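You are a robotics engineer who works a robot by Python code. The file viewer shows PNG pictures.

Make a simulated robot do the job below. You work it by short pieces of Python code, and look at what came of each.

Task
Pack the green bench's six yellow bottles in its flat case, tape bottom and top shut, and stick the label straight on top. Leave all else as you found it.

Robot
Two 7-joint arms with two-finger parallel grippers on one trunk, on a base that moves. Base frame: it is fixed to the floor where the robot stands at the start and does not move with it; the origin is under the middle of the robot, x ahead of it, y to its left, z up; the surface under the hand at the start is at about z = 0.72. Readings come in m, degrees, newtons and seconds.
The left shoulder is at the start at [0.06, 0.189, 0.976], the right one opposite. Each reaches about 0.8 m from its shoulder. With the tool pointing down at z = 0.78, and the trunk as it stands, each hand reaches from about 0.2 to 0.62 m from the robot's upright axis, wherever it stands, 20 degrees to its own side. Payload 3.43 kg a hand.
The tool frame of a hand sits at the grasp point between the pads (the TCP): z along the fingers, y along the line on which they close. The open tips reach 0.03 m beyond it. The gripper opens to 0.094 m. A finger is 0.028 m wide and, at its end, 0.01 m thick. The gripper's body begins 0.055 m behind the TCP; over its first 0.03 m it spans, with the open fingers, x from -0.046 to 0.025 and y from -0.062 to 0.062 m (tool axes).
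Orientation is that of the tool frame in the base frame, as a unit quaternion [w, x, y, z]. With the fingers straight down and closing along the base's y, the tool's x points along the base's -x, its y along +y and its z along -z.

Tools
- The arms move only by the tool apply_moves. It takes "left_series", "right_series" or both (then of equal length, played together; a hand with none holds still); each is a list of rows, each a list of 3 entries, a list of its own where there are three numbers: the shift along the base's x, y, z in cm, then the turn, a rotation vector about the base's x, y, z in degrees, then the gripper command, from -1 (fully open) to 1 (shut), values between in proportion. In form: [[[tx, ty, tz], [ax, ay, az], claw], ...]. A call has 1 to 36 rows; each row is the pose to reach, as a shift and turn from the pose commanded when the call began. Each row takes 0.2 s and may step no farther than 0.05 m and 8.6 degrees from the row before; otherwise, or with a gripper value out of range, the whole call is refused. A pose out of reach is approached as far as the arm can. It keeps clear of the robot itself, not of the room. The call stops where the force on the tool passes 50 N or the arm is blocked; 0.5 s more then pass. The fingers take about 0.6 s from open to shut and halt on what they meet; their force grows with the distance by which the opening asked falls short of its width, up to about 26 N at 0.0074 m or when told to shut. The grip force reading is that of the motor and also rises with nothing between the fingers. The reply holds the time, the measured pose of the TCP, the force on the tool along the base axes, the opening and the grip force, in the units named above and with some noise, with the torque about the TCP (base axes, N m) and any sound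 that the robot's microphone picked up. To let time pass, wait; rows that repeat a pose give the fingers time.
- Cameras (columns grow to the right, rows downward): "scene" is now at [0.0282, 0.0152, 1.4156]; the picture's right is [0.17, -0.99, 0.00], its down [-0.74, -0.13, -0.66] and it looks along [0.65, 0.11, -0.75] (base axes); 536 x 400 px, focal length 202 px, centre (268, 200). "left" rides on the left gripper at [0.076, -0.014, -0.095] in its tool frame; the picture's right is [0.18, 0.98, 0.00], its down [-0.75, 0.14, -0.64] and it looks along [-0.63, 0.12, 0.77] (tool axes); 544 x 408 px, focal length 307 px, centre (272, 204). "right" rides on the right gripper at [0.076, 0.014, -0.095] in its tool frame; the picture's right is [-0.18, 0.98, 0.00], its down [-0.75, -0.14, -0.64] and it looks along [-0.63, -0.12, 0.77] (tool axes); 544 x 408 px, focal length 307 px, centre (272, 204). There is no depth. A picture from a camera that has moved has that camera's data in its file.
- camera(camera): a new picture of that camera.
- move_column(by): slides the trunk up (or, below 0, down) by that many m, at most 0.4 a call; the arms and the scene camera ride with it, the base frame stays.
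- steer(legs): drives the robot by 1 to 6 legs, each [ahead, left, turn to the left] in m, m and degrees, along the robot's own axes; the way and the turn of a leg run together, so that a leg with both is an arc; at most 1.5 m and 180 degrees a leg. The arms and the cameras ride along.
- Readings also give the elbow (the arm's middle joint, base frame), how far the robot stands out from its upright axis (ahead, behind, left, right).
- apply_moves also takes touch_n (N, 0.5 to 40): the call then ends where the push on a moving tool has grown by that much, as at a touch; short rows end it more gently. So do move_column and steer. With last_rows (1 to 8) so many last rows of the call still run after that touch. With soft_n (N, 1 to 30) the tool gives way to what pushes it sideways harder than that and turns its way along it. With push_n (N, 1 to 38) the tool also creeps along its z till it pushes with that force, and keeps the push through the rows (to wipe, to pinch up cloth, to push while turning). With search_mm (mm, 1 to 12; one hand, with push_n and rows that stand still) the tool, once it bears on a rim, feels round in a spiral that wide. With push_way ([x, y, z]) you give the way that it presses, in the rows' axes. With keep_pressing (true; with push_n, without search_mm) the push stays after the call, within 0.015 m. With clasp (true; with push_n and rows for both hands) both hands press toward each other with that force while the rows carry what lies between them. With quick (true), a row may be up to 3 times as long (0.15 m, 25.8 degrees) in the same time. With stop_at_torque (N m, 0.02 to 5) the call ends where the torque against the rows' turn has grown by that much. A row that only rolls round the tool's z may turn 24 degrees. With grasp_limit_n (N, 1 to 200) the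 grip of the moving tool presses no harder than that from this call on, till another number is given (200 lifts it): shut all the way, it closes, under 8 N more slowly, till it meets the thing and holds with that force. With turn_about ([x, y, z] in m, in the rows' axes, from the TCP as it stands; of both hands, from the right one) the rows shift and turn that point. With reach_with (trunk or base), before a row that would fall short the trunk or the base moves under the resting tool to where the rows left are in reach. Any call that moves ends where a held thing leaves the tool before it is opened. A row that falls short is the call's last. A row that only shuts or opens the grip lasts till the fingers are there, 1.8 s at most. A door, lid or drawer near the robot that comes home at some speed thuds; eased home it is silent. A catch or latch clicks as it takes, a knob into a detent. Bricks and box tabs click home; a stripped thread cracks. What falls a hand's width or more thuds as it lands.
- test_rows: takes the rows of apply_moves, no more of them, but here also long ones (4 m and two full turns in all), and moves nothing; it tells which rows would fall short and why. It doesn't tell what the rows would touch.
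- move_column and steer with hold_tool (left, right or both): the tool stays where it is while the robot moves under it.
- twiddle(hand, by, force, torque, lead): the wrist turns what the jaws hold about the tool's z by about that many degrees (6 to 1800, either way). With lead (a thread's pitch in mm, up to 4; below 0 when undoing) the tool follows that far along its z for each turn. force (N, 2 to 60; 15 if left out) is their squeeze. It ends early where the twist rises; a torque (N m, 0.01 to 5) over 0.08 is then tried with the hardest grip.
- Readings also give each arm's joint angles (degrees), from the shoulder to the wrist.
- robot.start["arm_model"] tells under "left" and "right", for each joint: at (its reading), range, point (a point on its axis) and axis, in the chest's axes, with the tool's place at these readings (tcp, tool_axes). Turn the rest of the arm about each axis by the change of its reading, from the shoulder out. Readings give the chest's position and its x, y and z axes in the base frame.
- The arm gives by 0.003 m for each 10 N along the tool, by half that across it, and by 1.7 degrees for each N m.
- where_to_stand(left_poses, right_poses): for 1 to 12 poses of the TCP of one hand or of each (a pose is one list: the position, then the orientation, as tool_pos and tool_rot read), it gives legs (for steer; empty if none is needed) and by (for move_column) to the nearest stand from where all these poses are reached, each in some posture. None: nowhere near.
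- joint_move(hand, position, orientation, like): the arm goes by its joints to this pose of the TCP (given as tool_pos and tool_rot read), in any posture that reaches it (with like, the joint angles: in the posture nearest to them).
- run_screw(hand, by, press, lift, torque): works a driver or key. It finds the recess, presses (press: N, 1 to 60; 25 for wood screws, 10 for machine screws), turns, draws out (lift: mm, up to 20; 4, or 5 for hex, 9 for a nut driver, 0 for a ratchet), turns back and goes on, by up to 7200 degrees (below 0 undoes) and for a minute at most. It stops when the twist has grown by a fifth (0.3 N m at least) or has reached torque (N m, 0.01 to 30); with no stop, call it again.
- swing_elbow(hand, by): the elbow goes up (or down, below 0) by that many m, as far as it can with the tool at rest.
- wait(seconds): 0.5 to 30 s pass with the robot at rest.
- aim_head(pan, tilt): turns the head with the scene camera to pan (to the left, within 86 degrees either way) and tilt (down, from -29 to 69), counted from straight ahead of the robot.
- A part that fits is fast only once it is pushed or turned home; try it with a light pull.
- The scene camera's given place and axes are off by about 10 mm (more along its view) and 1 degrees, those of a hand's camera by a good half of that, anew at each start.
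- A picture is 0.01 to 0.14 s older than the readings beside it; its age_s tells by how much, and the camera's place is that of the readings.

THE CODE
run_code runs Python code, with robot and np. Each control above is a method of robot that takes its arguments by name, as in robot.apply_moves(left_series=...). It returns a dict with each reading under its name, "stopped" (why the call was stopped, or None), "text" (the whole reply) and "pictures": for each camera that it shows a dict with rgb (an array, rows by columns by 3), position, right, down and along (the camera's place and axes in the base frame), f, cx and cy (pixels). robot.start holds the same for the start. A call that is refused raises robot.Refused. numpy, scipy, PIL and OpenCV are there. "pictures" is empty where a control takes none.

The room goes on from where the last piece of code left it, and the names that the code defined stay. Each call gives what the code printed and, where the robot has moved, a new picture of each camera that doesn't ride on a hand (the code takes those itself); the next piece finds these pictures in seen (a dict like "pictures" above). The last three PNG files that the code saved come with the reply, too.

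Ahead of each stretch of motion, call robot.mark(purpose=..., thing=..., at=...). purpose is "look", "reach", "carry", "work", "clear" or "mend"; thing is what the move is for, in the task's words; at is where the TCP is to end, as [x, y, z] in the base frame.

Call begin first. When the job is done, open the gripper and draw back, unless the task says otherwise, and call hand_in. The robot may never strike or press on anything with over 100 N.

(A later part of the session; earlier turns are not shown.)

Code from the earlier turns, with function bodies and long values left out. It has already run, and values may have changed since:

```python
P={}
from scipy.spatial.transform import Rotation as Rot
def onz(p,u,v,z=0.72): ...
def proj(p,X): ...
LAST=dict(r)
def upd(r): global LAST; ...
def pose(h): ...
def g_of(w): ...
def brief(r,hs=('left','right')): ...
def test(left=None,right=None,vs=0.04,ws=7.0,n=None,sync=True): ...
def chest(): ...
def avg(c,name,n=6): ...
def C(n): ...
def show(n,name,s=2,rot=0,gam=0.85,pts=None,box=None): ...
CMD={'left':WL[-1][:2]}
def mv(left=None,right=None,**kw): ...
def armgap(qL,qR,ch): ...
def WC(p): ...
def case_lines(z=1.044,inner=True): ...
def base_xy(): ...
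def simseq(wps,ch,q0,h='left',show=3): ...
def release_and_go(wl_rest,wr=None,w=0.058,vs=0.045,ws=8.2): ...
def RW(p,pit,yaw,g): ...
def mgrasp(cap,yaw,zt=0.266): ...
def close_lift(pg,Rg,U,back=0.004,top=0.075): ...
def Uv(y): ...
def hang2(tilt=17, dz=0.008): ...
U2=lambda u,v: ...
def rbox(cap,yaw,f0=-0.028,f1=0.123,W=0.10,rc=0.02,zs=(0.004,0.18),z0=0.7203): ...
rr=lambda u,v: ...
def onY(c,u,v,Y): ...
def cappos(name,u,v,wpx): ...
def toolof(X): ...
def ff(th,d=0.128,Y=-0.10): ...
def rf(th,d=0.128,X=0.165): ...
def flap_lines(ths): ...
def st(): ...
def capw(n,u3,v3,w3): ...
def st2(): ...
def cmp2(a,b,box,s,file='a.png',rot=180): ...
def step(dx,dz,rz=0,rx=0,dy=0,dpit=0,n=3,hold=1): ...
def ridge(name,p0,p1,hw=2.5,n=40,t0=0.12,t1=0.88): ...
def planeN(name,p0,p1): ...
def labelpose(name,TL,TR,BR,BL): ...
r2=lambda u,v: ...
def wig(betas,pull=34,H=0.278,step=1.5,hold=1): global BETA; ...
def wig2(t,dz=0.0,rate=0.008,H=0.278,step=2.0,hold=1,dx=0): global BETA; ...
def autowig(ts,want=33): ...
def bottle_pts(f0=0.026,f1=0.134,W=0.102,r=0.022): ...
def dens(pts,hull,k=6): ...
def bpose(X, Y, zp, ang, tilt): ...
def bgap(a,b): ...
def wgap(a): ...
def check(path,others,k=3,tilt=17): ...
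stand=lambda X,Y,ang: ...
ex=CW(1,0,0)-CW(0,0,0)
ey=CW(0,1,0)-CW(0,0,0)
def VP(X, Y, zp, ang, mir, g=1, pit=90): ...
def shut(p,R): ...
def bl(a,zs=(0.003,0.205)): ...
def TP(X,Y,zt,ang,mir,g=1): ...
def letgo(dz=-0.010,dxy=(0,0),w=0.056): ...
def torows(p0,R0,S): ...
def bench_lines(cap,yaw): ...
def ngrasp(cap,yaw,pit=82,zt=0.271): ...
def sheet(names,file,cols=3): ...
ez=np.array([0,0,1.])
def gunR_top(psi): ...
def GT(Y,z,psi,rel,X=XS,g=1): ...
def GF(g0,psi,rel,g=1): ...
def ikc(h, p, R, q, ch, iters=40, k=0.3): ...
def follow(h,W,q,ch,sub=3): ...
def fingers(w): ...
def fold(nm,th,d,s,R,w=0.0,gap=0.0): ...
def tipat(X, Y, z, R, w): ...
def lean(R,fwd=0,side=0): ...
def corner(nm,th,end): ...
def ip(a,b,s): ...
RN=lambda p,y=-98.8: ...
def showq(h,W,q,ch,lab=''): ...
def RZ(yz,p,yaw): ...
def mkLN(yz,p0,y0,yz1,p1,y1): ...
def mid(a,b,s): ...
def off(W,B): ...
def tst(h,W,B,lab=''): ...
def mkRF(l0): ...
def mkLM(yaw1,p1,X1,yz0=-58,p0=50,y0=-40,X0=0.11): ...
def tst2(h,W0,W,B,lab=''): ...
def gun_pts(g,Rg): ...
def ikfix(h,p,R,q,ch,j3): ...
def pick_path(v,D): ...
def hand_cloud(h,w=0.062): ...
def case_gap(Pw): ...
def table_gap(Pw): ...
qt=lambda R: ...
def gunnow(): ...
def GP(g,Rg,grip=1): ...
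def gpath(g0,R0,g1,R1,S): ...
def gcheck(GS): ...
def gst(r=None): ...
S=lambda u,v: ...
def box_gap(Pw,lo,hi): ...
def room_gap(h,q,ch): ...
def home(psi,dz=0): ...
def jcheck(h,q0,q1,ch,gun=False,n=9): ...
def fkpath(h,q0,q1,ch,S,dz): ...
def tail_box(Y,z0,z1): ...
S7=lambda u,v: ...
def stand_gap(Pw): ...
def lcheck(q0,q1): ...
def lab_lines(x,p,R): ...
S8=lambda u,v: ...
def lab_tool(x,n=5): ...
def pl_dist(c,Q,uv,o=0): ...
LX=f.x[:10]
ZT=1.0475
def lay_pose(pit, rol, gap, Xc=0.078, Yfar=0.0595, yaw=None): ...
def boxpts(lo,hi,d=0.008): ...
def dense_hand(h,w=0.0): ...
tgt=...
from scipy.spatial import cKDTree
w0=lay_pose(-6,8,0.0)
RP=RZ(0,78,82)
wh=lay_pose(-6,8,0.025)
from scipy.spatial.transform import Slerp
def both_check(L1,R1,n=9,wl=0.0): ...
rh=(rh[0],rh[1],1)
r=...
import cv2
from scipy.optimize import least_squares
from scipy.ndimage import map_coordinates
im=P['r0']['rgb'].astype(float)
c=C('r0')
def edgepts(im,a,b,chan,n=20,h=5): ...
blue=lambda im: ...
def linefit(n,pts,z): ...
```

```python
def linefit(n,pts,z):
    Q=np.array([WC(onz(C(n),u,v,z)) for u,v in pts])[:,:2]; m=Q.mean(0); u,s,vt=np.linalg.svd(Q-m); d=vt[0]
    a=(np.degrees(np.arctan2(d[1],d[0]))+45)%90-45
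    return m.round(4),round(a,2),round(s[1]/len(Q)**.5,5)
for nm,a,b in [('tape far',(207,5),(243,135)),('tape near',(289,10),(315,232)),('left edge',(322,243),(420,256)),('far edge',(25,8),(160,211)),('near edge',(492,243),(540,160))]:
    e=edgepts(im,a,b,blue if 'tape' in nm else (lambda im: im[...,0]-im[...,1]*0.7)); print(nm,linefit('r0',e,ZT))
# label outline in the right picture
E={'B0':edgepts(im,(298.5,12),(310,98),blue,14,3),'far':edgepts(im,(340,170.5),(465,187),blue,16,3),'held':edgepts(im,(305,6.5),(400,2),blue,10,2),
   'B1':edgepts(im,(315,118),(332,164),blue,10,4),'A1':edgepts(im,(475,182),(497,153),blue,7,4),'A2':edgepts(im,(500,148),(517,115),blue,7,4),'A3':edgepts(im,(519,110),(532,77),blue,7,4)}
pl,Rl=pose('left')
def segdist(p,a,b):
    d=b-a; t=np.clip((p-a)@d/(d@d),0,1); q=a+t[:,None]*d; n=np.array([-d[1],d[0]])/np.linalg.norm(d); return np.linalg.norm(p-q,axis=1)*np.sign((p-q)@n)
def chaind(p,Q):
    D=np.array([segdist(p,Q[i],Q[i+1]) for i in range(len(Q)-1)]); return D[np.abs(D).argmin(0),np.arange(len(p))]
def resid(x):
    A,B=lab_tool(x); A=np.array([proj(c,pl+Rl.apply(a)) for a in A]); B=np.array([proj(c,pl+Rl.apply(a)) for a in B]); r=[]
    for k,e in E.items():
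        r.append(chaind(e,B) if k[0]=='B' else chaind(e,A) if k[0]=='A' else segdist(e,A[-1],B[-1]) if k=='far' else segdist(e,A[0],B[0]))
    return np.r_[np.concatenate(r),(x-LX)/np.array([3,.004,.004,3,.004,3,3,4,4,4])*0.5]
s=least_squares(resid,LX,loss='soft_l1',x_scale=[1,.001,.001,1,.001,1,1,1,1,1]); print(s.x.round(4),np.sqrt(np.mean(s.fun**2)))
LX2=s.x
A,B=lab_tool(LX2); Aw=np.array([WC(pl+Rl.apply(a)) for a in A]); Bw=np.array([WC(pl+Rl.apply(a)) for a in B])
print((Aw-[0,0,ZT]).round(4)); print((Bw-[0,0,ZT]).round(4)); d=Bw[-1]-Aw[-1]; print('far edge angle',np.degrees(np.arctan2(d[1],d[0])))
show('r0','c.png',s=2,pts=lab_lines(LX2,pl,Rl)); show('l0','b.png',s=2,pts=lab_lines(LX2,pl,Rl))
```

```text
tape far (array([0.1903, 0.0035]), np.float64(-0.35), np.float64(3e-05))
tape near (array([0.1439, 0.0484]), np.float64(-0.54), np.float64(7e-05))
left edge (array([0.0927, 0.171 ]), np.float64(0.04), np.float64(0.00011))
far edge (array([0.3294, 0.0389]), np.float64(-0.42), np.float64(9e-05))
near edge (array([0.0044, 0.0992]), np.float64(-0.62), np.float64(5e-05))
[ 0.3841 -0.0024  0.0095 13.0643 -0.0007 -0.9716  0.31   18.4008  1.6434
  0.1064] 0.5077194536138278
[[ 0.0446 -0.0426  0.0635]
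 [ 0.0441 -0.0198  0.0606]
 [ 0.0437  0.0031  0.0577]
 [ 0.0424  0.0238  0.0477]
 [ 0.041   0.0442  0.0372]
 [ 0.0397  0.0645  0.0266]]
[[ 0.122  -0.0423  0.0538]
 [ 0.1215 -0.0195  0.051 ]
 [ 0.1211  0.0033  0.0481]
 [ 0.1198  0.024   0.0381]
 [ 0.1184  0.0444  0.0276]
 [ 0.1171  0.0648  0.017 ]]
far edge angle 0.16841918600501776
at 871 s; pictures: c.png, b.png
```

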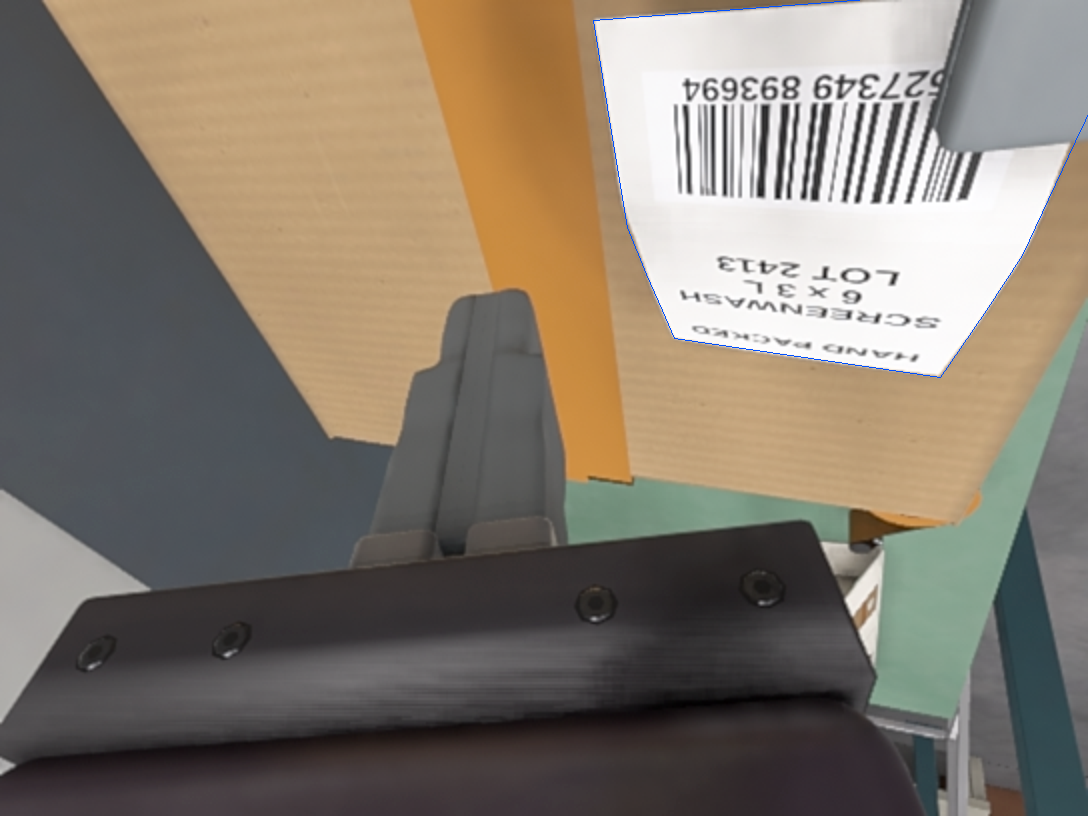

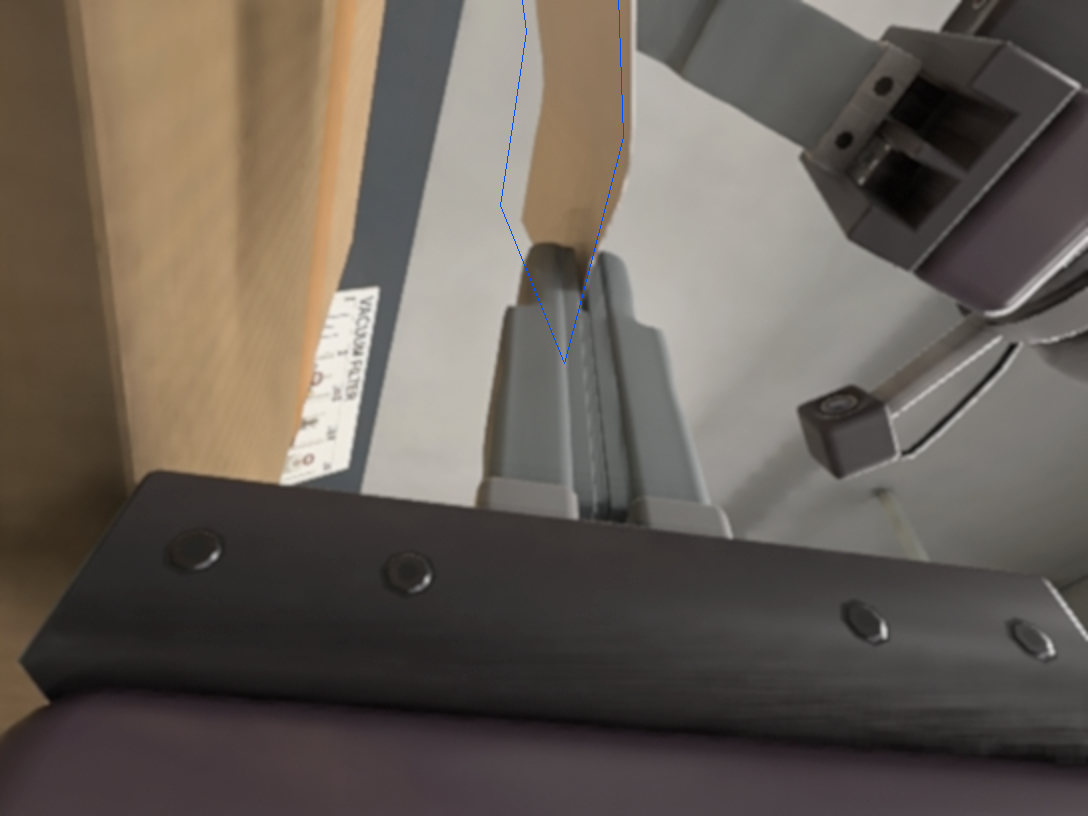

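```python
w1=lay_pose(-7,8,-0.001); Rz_=Rot.from_euler('z',-0.4,degrees=True); w1=(w1[0],Rz_*w1[1],1)
RP=RZ(0,76,82)
r1=tipat(0.082,0.053,ZT+0.03,RP,0); r1=(r1[0],r1[1],1)
both_check(w1,r1,5)
r=test(left=[w1],right=[r1],vs=0.01,ws=2)
if 'every row' in r['text']:
    r=mv(left=[w1],right=[r1],vs=0.01,ws=2,touch_n=3)
    avg('scene','s0'); avg('left','l0'); avg('right','r0')
    pl,Rl=pose('left'); print(WC(pl),WC(pose('right')[0]))
    show('s0','a.png',s=5,pts=tgt,box=(170,110,370,260))
    show('l0','b.png',s=2,pts=lab_lines(LX,pl,Rl)+tgt)
    show('r0','c.png',s=2,pts=tgt)
```

```text
s 0.00 hands 0.057 label-right 0.026 label-case 0.023 L-case 0.013 R-case 0.067 [0.033 5.    4.   ] [-42.  43.  19. 107.   0. -85. -82.] [ -0.  33.   3.  82. -12.  45. -39.]
s 0.25 hands 0.058 label-right 0.020 label-case 0.017 L-case 0.013 R-case 0.058 [0.029 5.    4.   ] [-42.  45.  19. 106.   0. -86. -82.] [ -3.  34.   2.  83. -13.  46. -37.]
s 0.50 hands 0.059 label-right 0.016 label-case 0.011 L-case 0.013 R-case 0.049 [0.029 5.    4.   ] [-43.  46.  20. 106.   0. -88. -82.] [ -5.  35.   1.  84. -13.  46. -34.]
s 0.75 hands 0.058 label-right 0.018 label-case 0.005 L-case 0.013 R-case 0.040 [0.031 5.    4.   ] [-43.  47.  20. 105.   0. -89. -82.] [ -7.  36.   1.  85. -13.  47. -32.]
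s 1.00 hands 0.052 label-right 0.020 label-case 0.000 L-case 0.009 R-case 0.030 [0.035 5.    5.   ] [-43.  48.  20. 104.   0. -89. -82.] [ -9.  37.  -0.  85. -13.  48. -30.]
9 rows: every row is in reach
t 874.9 stopped: None
left pos [ 0.4307 -0.0233  1.0825] z [ 0.984 -0.131  0.118] y [-0.097  0.153  0.983] F [-0.6, -0.4, -0.1] T [0.0, -0.01, 0.01] w 0.0002 gf 26.5 q [-42.6, 48.1, 20.4, 103.8, 0.2, -89.1, -82.1]
right pos [0.4854 0.0637 1.1111] z [ 0.242  0.    -0.97 ] y [-0.961  0.135 -0.24 ] F [-0.3, 1.0, 0.2] T [0.0, 0.0, 0.02] w 0.0001 gf 20.2 q [-9.0, 34.3, 5.4, 81.9, -12.9, 48.9, -30.6]
  | left joints allow a turn about the tool's z of: [90.0, -250.0]
  | right joints allow a turn about the tool's z of: [200.0, -140.0]
  | robot x, y, heading: [-0.0603, -0.1367, 35.2]
  | chest position: [-0.0584, -0.1385, 1.1914]
  | stops so far: 1, the hardest at 66 N
[ 0.0342 -0.0411  1.0825] [0.0749 0.0532 1.1111]
at 875 s; pictures: scene, a.png, b.png, c.png
```

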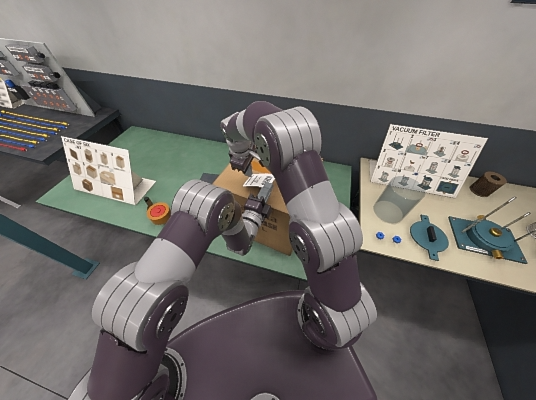

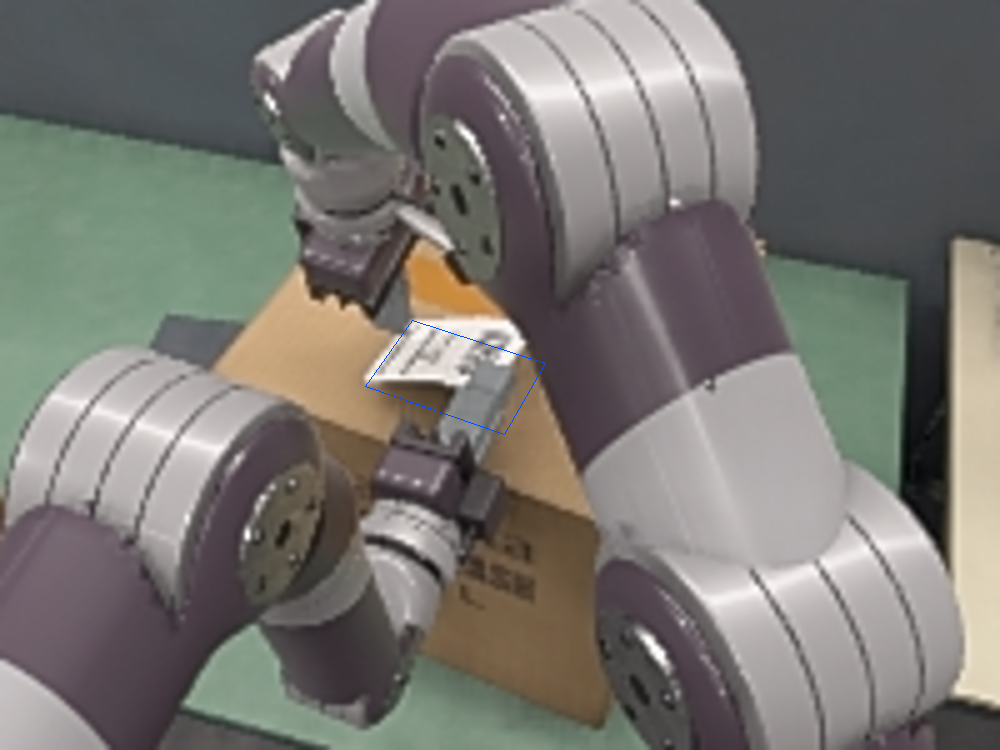

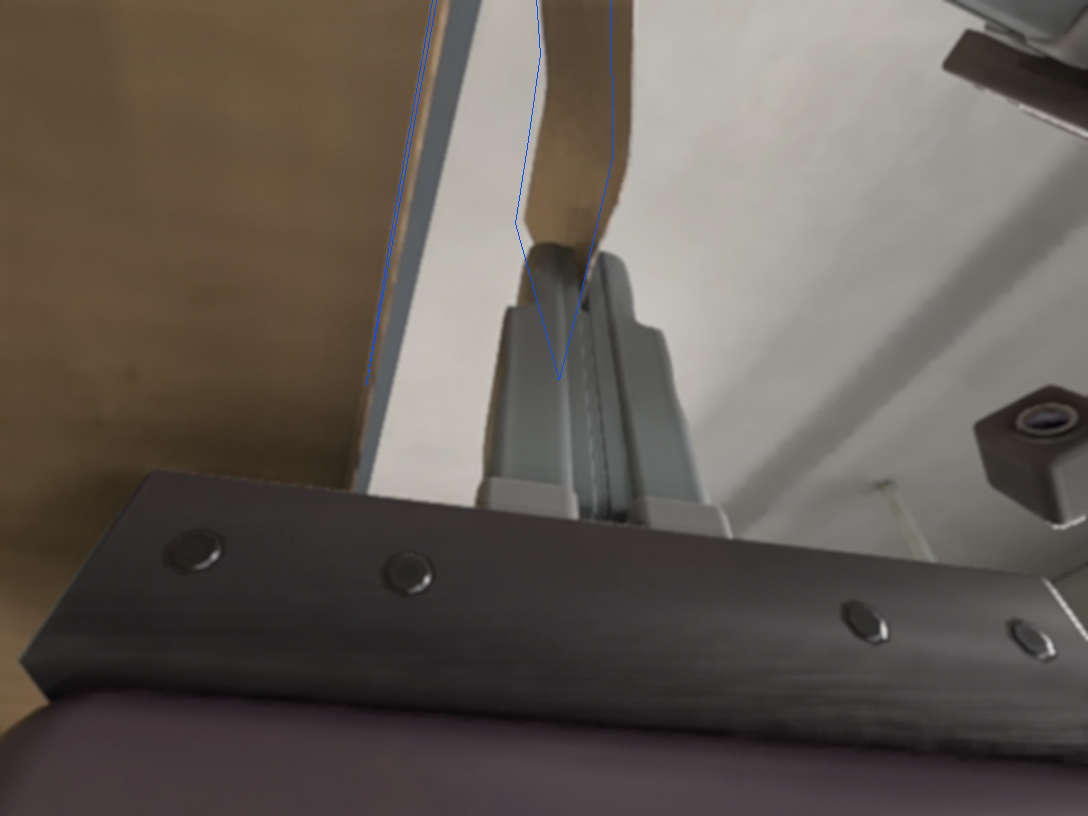

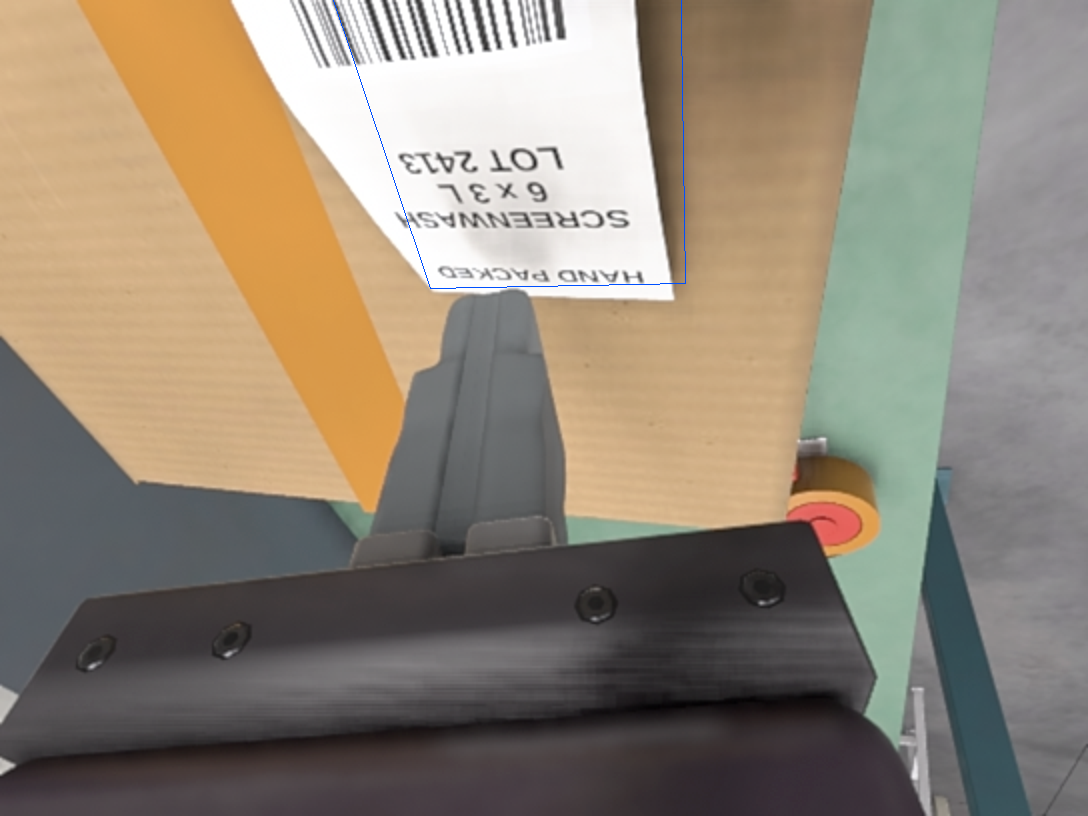

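```python
r2=tipat(0.080,0.052,ZT-0.008,RP,0); r2=(r2[0],r2[1],1)
w2=(w1[0]+0.002*ey,w1[1],1)
r=test(left=[w2],right=[r2],vs=0.005,ws=2)
if 'every row' in r['text']:
    robot.mark(purpose='work',thing='label',at=list(map(float,r2[0])))
    r=mv(left=[w2],right=[r2],vs=0.004,ws=2,touch_n=6)
    avg('scene','s0'); avg('left','l0'); avg('right','r0')
    pl,Rl=pose('left'); print(WC(pl),WC(pose('right')[0]))
    show('s0','a.png',s=5,pts=tgt,box=(170,110,370,260))
    show('l0','b.png',s=2)
    show('r0','c.png',s=2,pts=tgt)
```

```text
8 rows: every row is in reach
t 877.4 stopped: stopped in row 10 (right hand): the force on the tool changed by as much as was asked; the commanded pose now lies on the row's line, as far along as the tool got
left pos [ 0.4309 -0.0203  1.0822] z [ 0.985 -0.128  0.114] y [-0.094  0.153  0.984] F [0.1, 1.2, -1.1] T [-0.04, 0.03, 0.09] w 0.0002 gf 26.0 q [-42.3, 48.2, 20.4, 103.7, 0.1, -89.0, -82.0]
right pos [0.4835 0.063  1.0825] z [ 0.243 -0.001 -0.97 ] y [-0.961  0.135 -0.241] F [1.3, -1.8, 1.5] T [-0.09, -0.03, 0.02] w 0.0001 gf 20.6 q [-9.1, 35.4, 7.5, 83.2, -14.0, 44.5, -29.0]
  | left joints allow a turn about the tool's z of: [90.0, -250.0]
  | right joints allow a turn about the tool's z of: [200.0, -140.0]
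  | robot x, y, heading: [-0.0603, -0.1367, 35.2]
  | chest position: [-0.0584, -0.1387, 1.1914]
  | stops so far: 1, the hardest at 66 N
  | stopped in row 10 (right hand): the force on the tool changed by as much as was asked; the commanded pose now lies on the row's line, as far along as the tool got
[ 0.0339 -0.0381  1.0822] [0.0732 0.0522 1.0825]
at 877 s; pictures: scene, a.png, b.png, c.png
```

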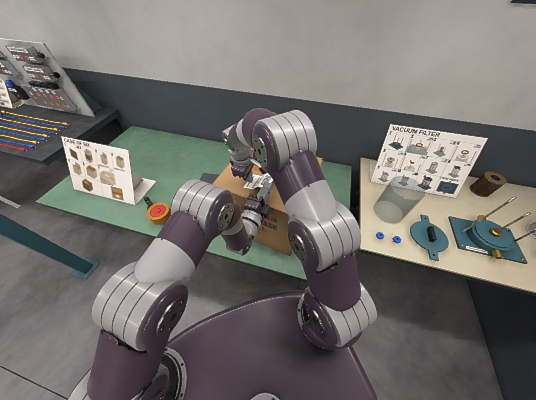

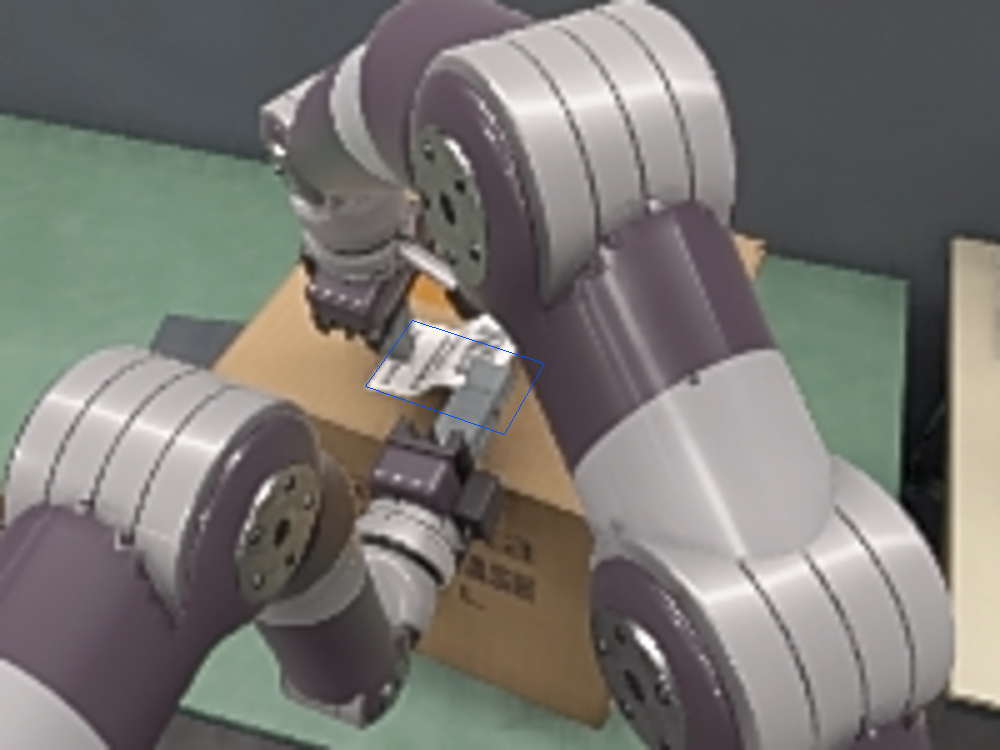

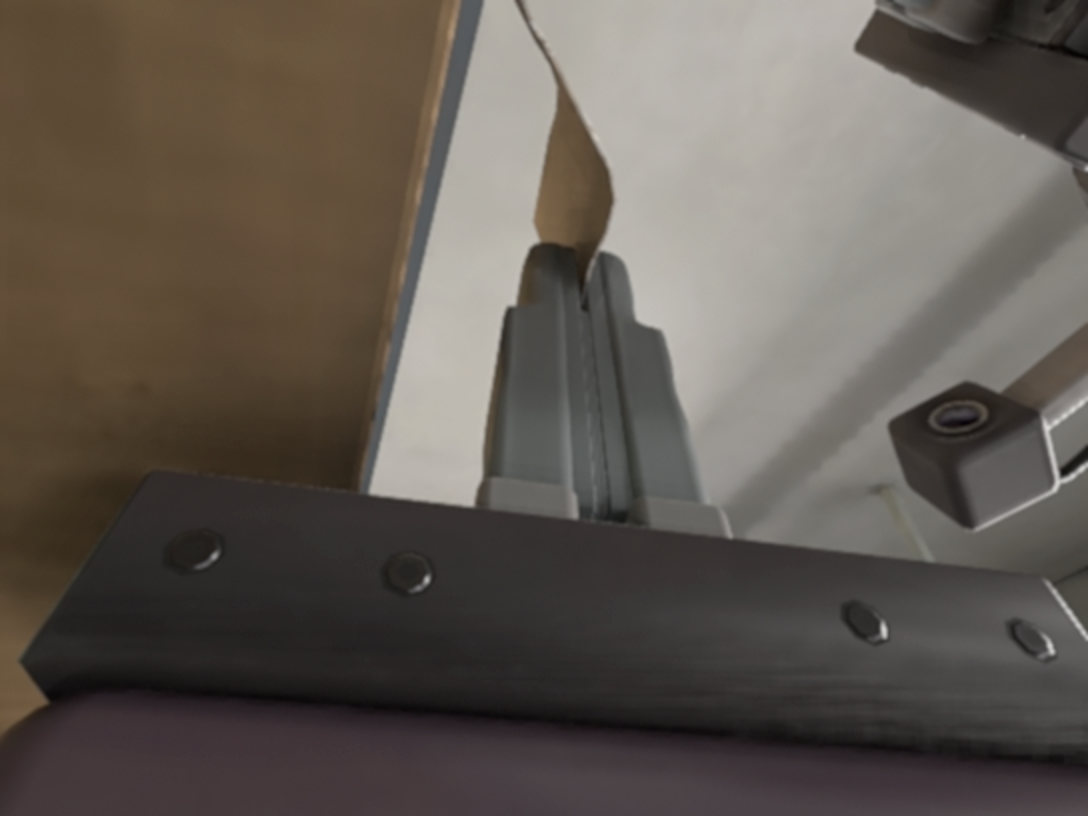

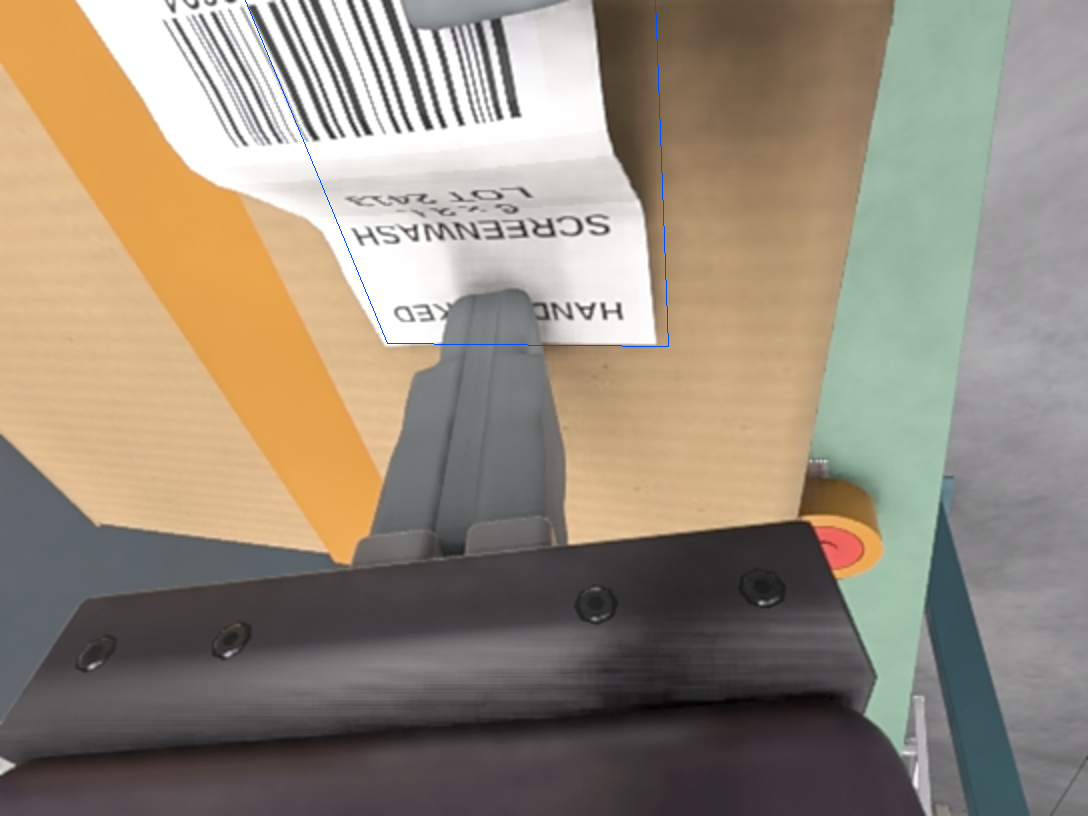

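```python
CMD.clear()
pr,Rr=pose('right'); pl,Rl=pose('left')
r=mv(left=[(pl+0.003*ey,Rl,1)],right=[(pr-0.009*ez,RP,1)],vs=0.0015,ws=2,touch_n=7)
avg('right','r0'); avg('left','l0'); print(WC(pose('left')[0]),WC(pose('right')[0]))
show('r0','c.png',s=2,pts=tgt); show('l0','b.png',s=2)
```

```text
t 879.0 stopped: stopped in row 5 (right hand): the force on the tool changed by as much as was asked; the commanded pose now lies on the row's line, as far along as the tool got
left pos [ 0.4309 -0.0191  1.0826] z [ 0.985 -0.126  0.116] y [-0.096  0.153  0.983] F [-1.0, 1.8, -1.3] T [-0.07, 0.12, 0.08] w 0.0002 gf 25.8 q [-41.9, 48.1, 20.5, 103.7, -0.4, -89.0, -81.9]
right pos [0.4831 0.0631 1.08  ] z [ 0.243 -0.004 -0.97 ] y [-0.961  0.136 -0.241] F [0.4, -2.2, 3.8] T [-0.11, 0.02, -0.01] w 0.0001 gf 20.4 q [-9.1, 35.6, 7.6, 83.1, -14.1, 44.4, -28.9]
  | left joints allow a turn about the tool's z of: [90.0, -250.0]
  | right joints allow a turn about the tool's z of: [200.0, -140.0]
  | robot x, y, heading: [-0.0603, -0.1367, 35.2]
  | chest position: [-0.0586, -0.1388, 1.1914]
  | stops so far: 1, the hardest at 66 N
  | stopped in row 5 (right hand): the force on the tool changed by as much as was asked; the commanded pose now lies on the row's line, as far along as the tool got
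[ 0.0337 -0.0369  1.0826] [0.0727 0.0523 1.08  ]
at 879 s; pictures: scene, c.png, b.png
```

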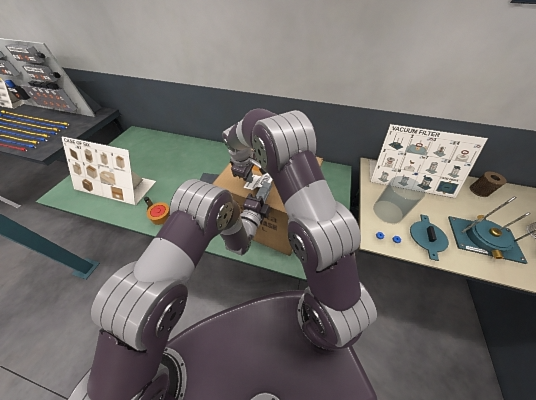

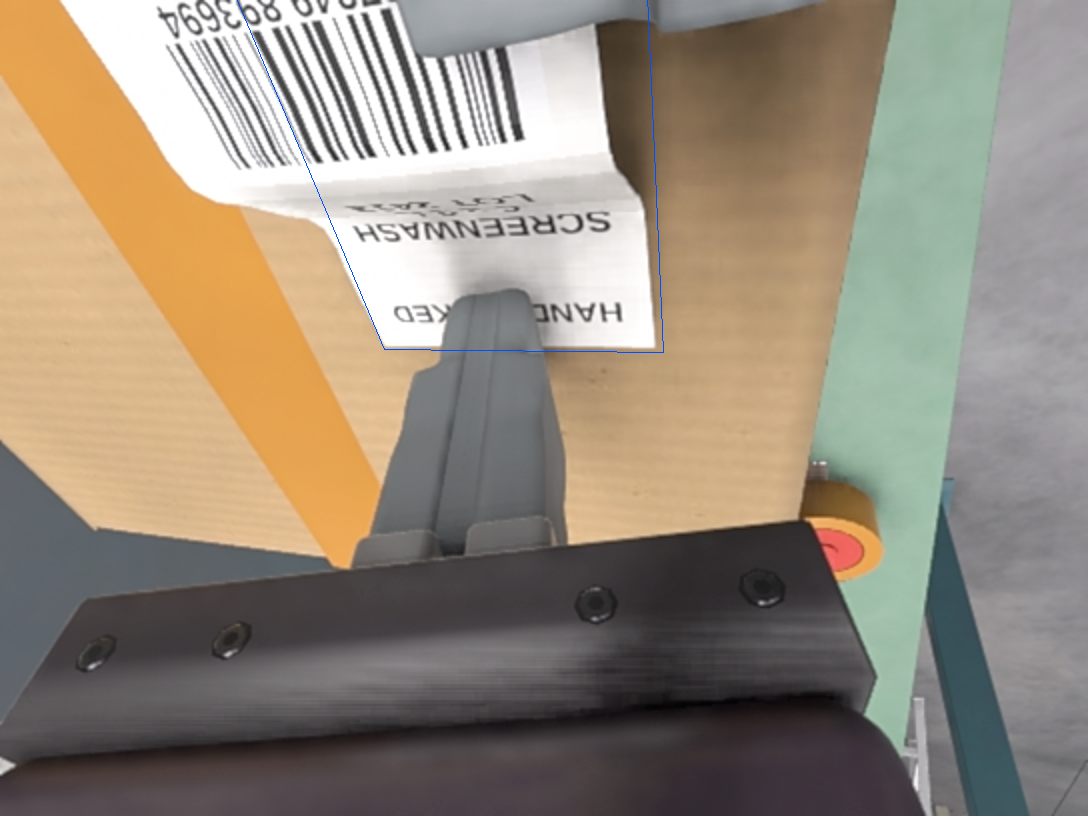

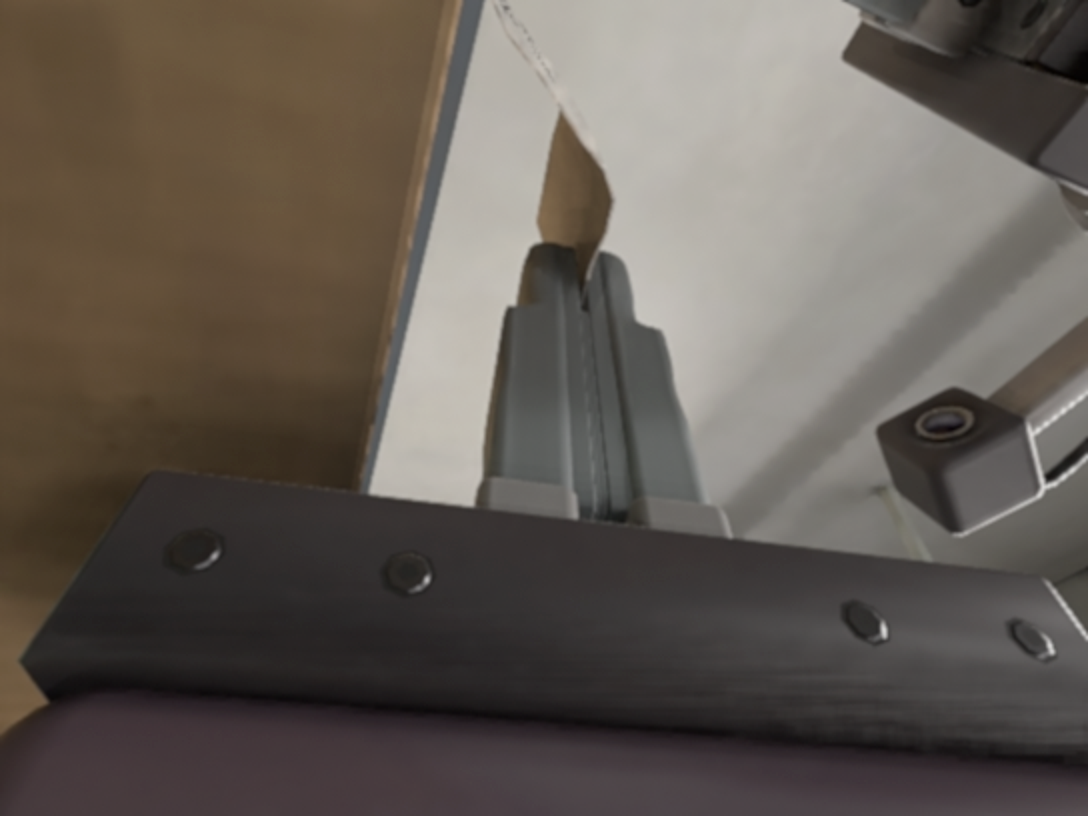

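```python
CMD.clear()
r=upd(robot.apply_moves(right_series=[[[0,0,0],[0,0,0],1]]*4,push_n=8,push_way=[0,0,-1],keep_pressing=True)); brief(r,['left','right'])
pl,Rl=pose('left')
robot.mark(purpose='clear',thing='label',at=list(map(float,pl-0.05*ex+0.003*ez)))
r=mv(left=[(pl+0.002*ez,Rl,g_of(0.008))],n=2,hold=1); brief(r,['right'])
avg('right','r0'); avg('left','l0'); avg('scene','s0'); print(WC(pose('left')[0]),WC(pose('right')[0]))
show('s0','a.png',s=5,pts=tgt,box=(170,110,370,260)); show('r0','c.png',s=2,pts=tgt); show('l0','b.png',s=2)
```

```text
t 880.0 stopped: None
left pos [ 0.4309 -0.0187  1.0826] z [ 0.985 -0.126  0.114] y [-0.094  0.155  0.983] F [-0.6, 3.1, -3.4] T [-0.11, 0.13, 0.13] w 0.0002 gf 26.0 q [-41.8, 48.1, 20.4, 103.8, -0.4, -88.9, -81.9]
right pos [0.4819 0.0622 1.0797] z [ 0.243 -0.004 -0.97 ] y [-0.961  0.136 -0.241] F [-0.4, -2.9, 7.2] T [-0.17, -0.01, 0.01] w 0.0001 gf 20.5 q [-9.1, 35.7, 7.7, 83.1, -14.2, 44.4, -28.8]
  | right joints allow a turn about the tool's z of: [200.0, -140.0]
  | robot x, y, heading: [-0.0603, -0.1367, 35.2]
  | chest position: [-0.0588, -0.1388, 1.1914]
  | stops so far: 1, the hardest at 66 N
t 881.5 stopped: None
left pos [ 0.4309 -0.0193  1.0861] z [ 0.984 -0.132  0.121] y [-0.1    0.156  0.983] F [-0.5, -0.1, 0.4] T [0.02, 0.02, -0.01] w 0.0087 gf 0.0 q [-41.6, 47.8, 20.4, 103.8, -0.9, -89.0, -81.8]
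  | left joints allow a turn about the tool's z of: [90.0, -250.0]
  | robot x, y, heading: [-0.0603, -0.1367, 35.2]
  | chest position: [-0.0584, -0.14, 1.1915]
  | stops so far: 1, the hardest at 66 N
t 881.5 stopped: None
right pos [0.4831 0.0628 1.0781] z [ 0.243 -0.001 -0.97 ] y [-0.961  0.136 -0.241] F [1.0, -1.9, 7.0] T [-0.13, 0.03, 0.0] w 0.0001 gf 20.9 q [-9.1, 35.8, 7.8, 83.0, -14.2, 44.1, -28.7]
  | left joints allow a turn about the tool's z of: [90.0, -250.0]
  | robot x, y, heading: [-0.0603, -0.1367, 35.2]
  | chest position: [-0.0584, -0.14, 1.1915]
  | stops so far: 1, the hardest at 66 N
[ 0.0338 -0.0371  1.0861] [0.0728 0.052  1.0781]
at 881 s; pictures: scene, a.png, c.png, b.png
```

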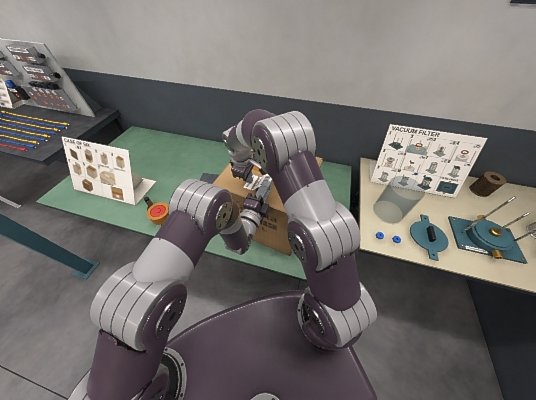

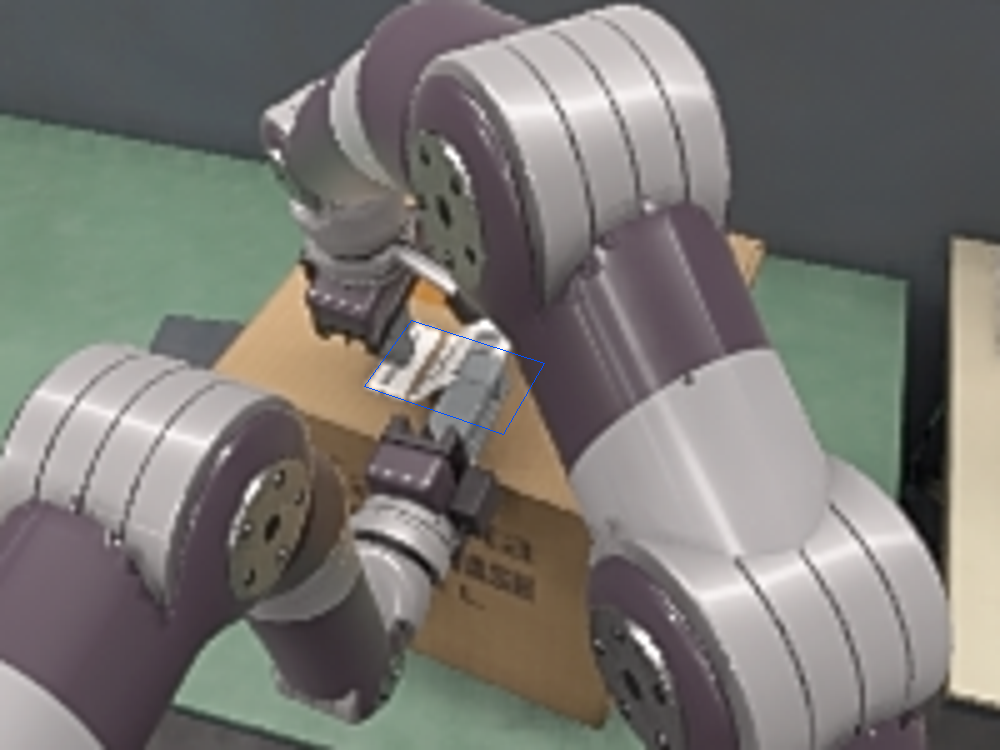

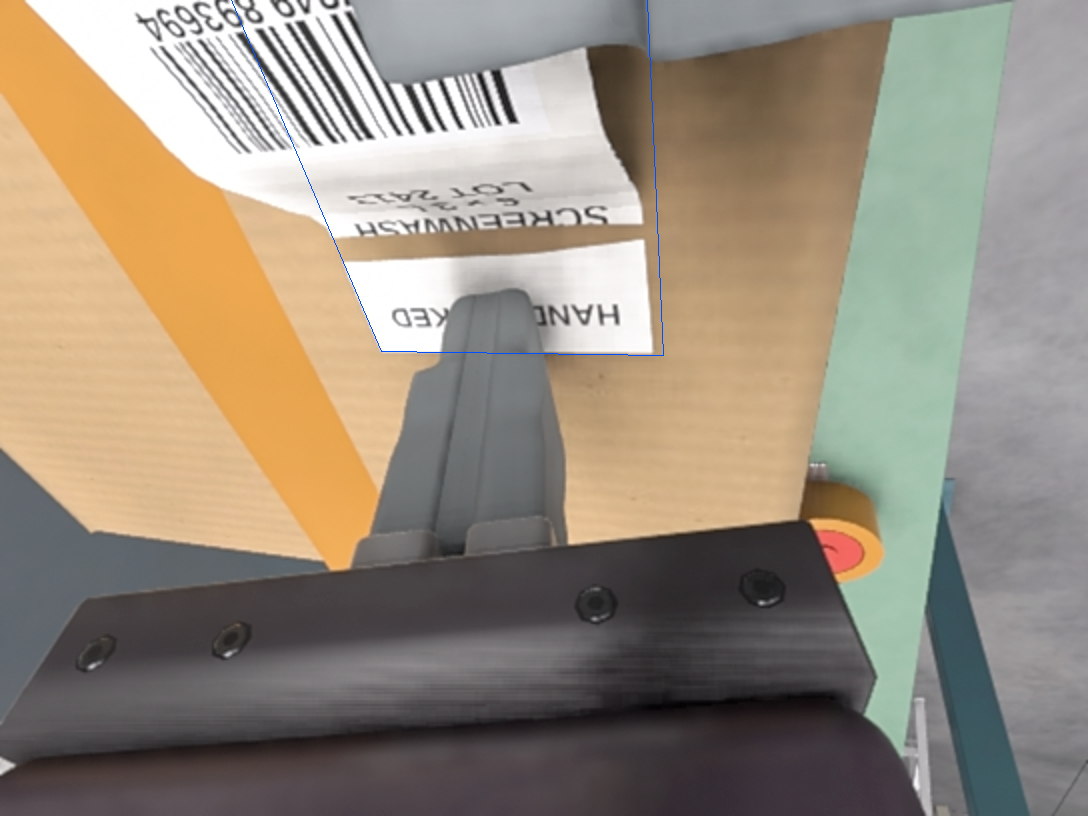

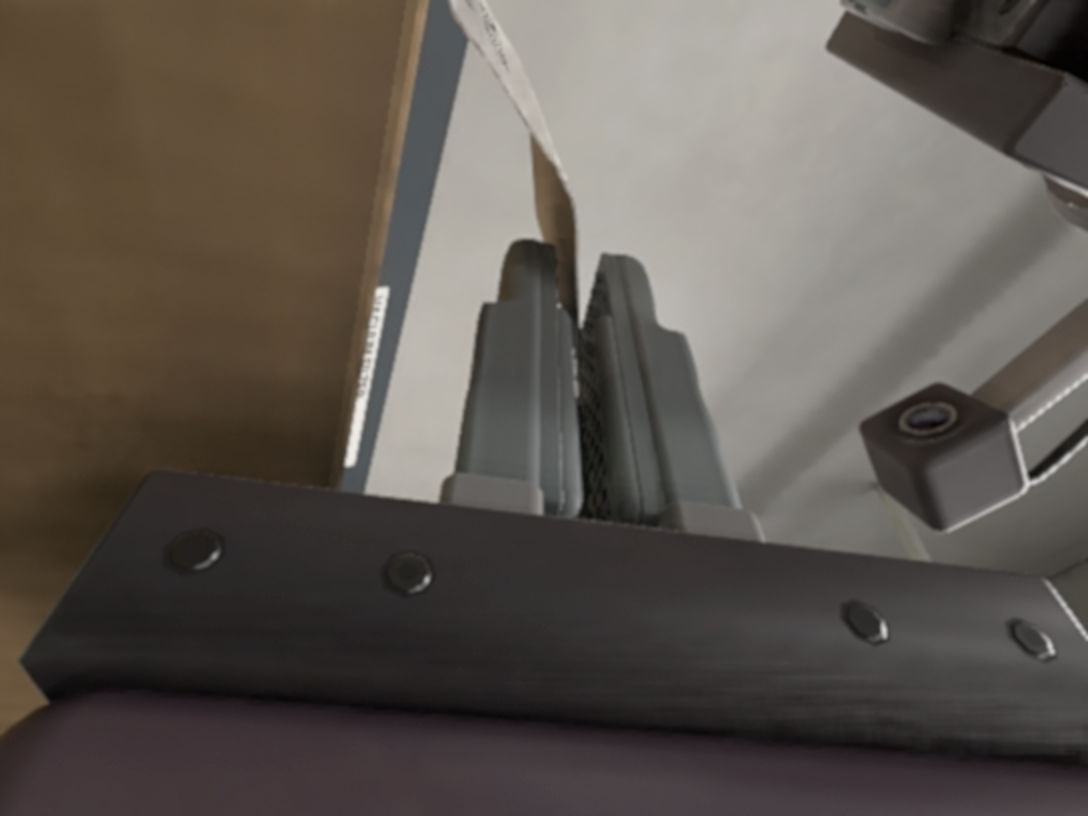

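```python
pl,Rl=CMD['left']
a=(pl-0.035*ey-0.008*ex+0.001*ez,Rl,g_of(0.010)); b=(pl-0.045*ey-0.06*ex+0.004*ez,Rl,g_of(0.012))
print([round(case_gap(x[0]+x[1].apply(dense_hand('left',0.012))),4) for x in (a,b)])
both_check(a,(*pose('right'),1),2,0.012); both_check(b,(*pose('right'),1),2,0.012)
r=test(left=[a,b],vs=0.01)
if 'every row' in r['text']:
    robot.mark(purpose='clear',thing='label',at=list(map(float,b[0])))
    r=mv(left=[a,b],vs=0.008,touch_n=3); brief(r,['right'])
    avg('right','r0'); avg('left','l0'); avg('scene','s0'); print(WC(pose('left')[0]),WC(pose('right')[0]))
    show('s0','a.png',s=5,pts=tgt,box=(170,110,370,260)); show('r0','c.png',s=2,pts=tgt); show('l0','b.png',s=2)
```

```text
[np.float64(0.0074), np.float64(0.0233)]
s 0.00 hands 0.039 label-right 0.005 label-case 0.001 L-case 0.006 R-case 0.000 [0.013 5.    4.   ] [-42.  48.  20. 104.  -1. -89. -82.] [ -9.  37.   7.  84. -14.  44. -29.]
s 1.00 hands 0.043 label-right 0.011 label-case 0.000 L-case 0.007 R-case 0.000 [0.024 1.    1.   ] [-48.  47.  21. 105.   5. -90. -82.] [ -9.  37.   6.  84. -14.  44. -29.]
s 0.00 hands 0.039 label-right 0.005 label-case 0.001 L-case 0.006 R-case 0.000 [0.013 5.    4.   ] [-42.  48.  20. 104.  -1. -89. -82.] [ -9.  37.   7.  84. -14.  44. -29.]
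s 1.00 hands 0.050 label-right 0.022 label-case 0.003 L-case 0.023 R-case 0.000 [0.02 1.   1.  ] [-50.  42.  27. 114.   8. -99. -82.] [ -9.  37.   6.  84. -14.  44. -29.]
9 rows: every row is in reach
t 885.6 stopped: None
left pos [ 0.3652 -0.0535  1.0898] z [ 0.984 -0.134  0.119] y [-0.098  0.152  0.984] F [0.4, 0.5, -0.3] T [-0.02, -0.01, 0.01] w 0.0119 gf 0.1 q [-49.9, 41.7, 26.4, 113.8, 7.3, -98.7, -81.9]
  | left joints allow a turn about the tool's z of: [90.0, -250.0]
  | robot x, y, heading: [-0.0603, -0.1367, 35.2]
  | chest position: [-0.0585, -0.1401, 1.1915]
  | stops so far: 1, the hardest at 66 N
t 885.6 stopped: None
right pos [0.4831 0.0629 1.0781] z [ 0.243 -0.001 -0.97 ] y [-0.961  0.136 -0.241] F [-0.3, -1.8, 7.9] T [-0.11, 0.01, 0.01] w 0.0001 gf 20.8 q [-9.1, 35.9, 7.8, 83.0, -14.2, 44.1, -28.7]
  | left joints allow a turn about the tool's z of: [90.0, -250.0]
  | robot x, y, heading: [-0.0603, -0.1367, 35.2]
  | chest position: [-0.0585, -0.1401, 1.1915]
  | stops so far: 1, the hardest at 66 N
[-0.0259 -0.081   1.0898] [0.0728 0.0521 1.0781]
at 886 s; pictures: scene, a.png, c.png, b.png
```

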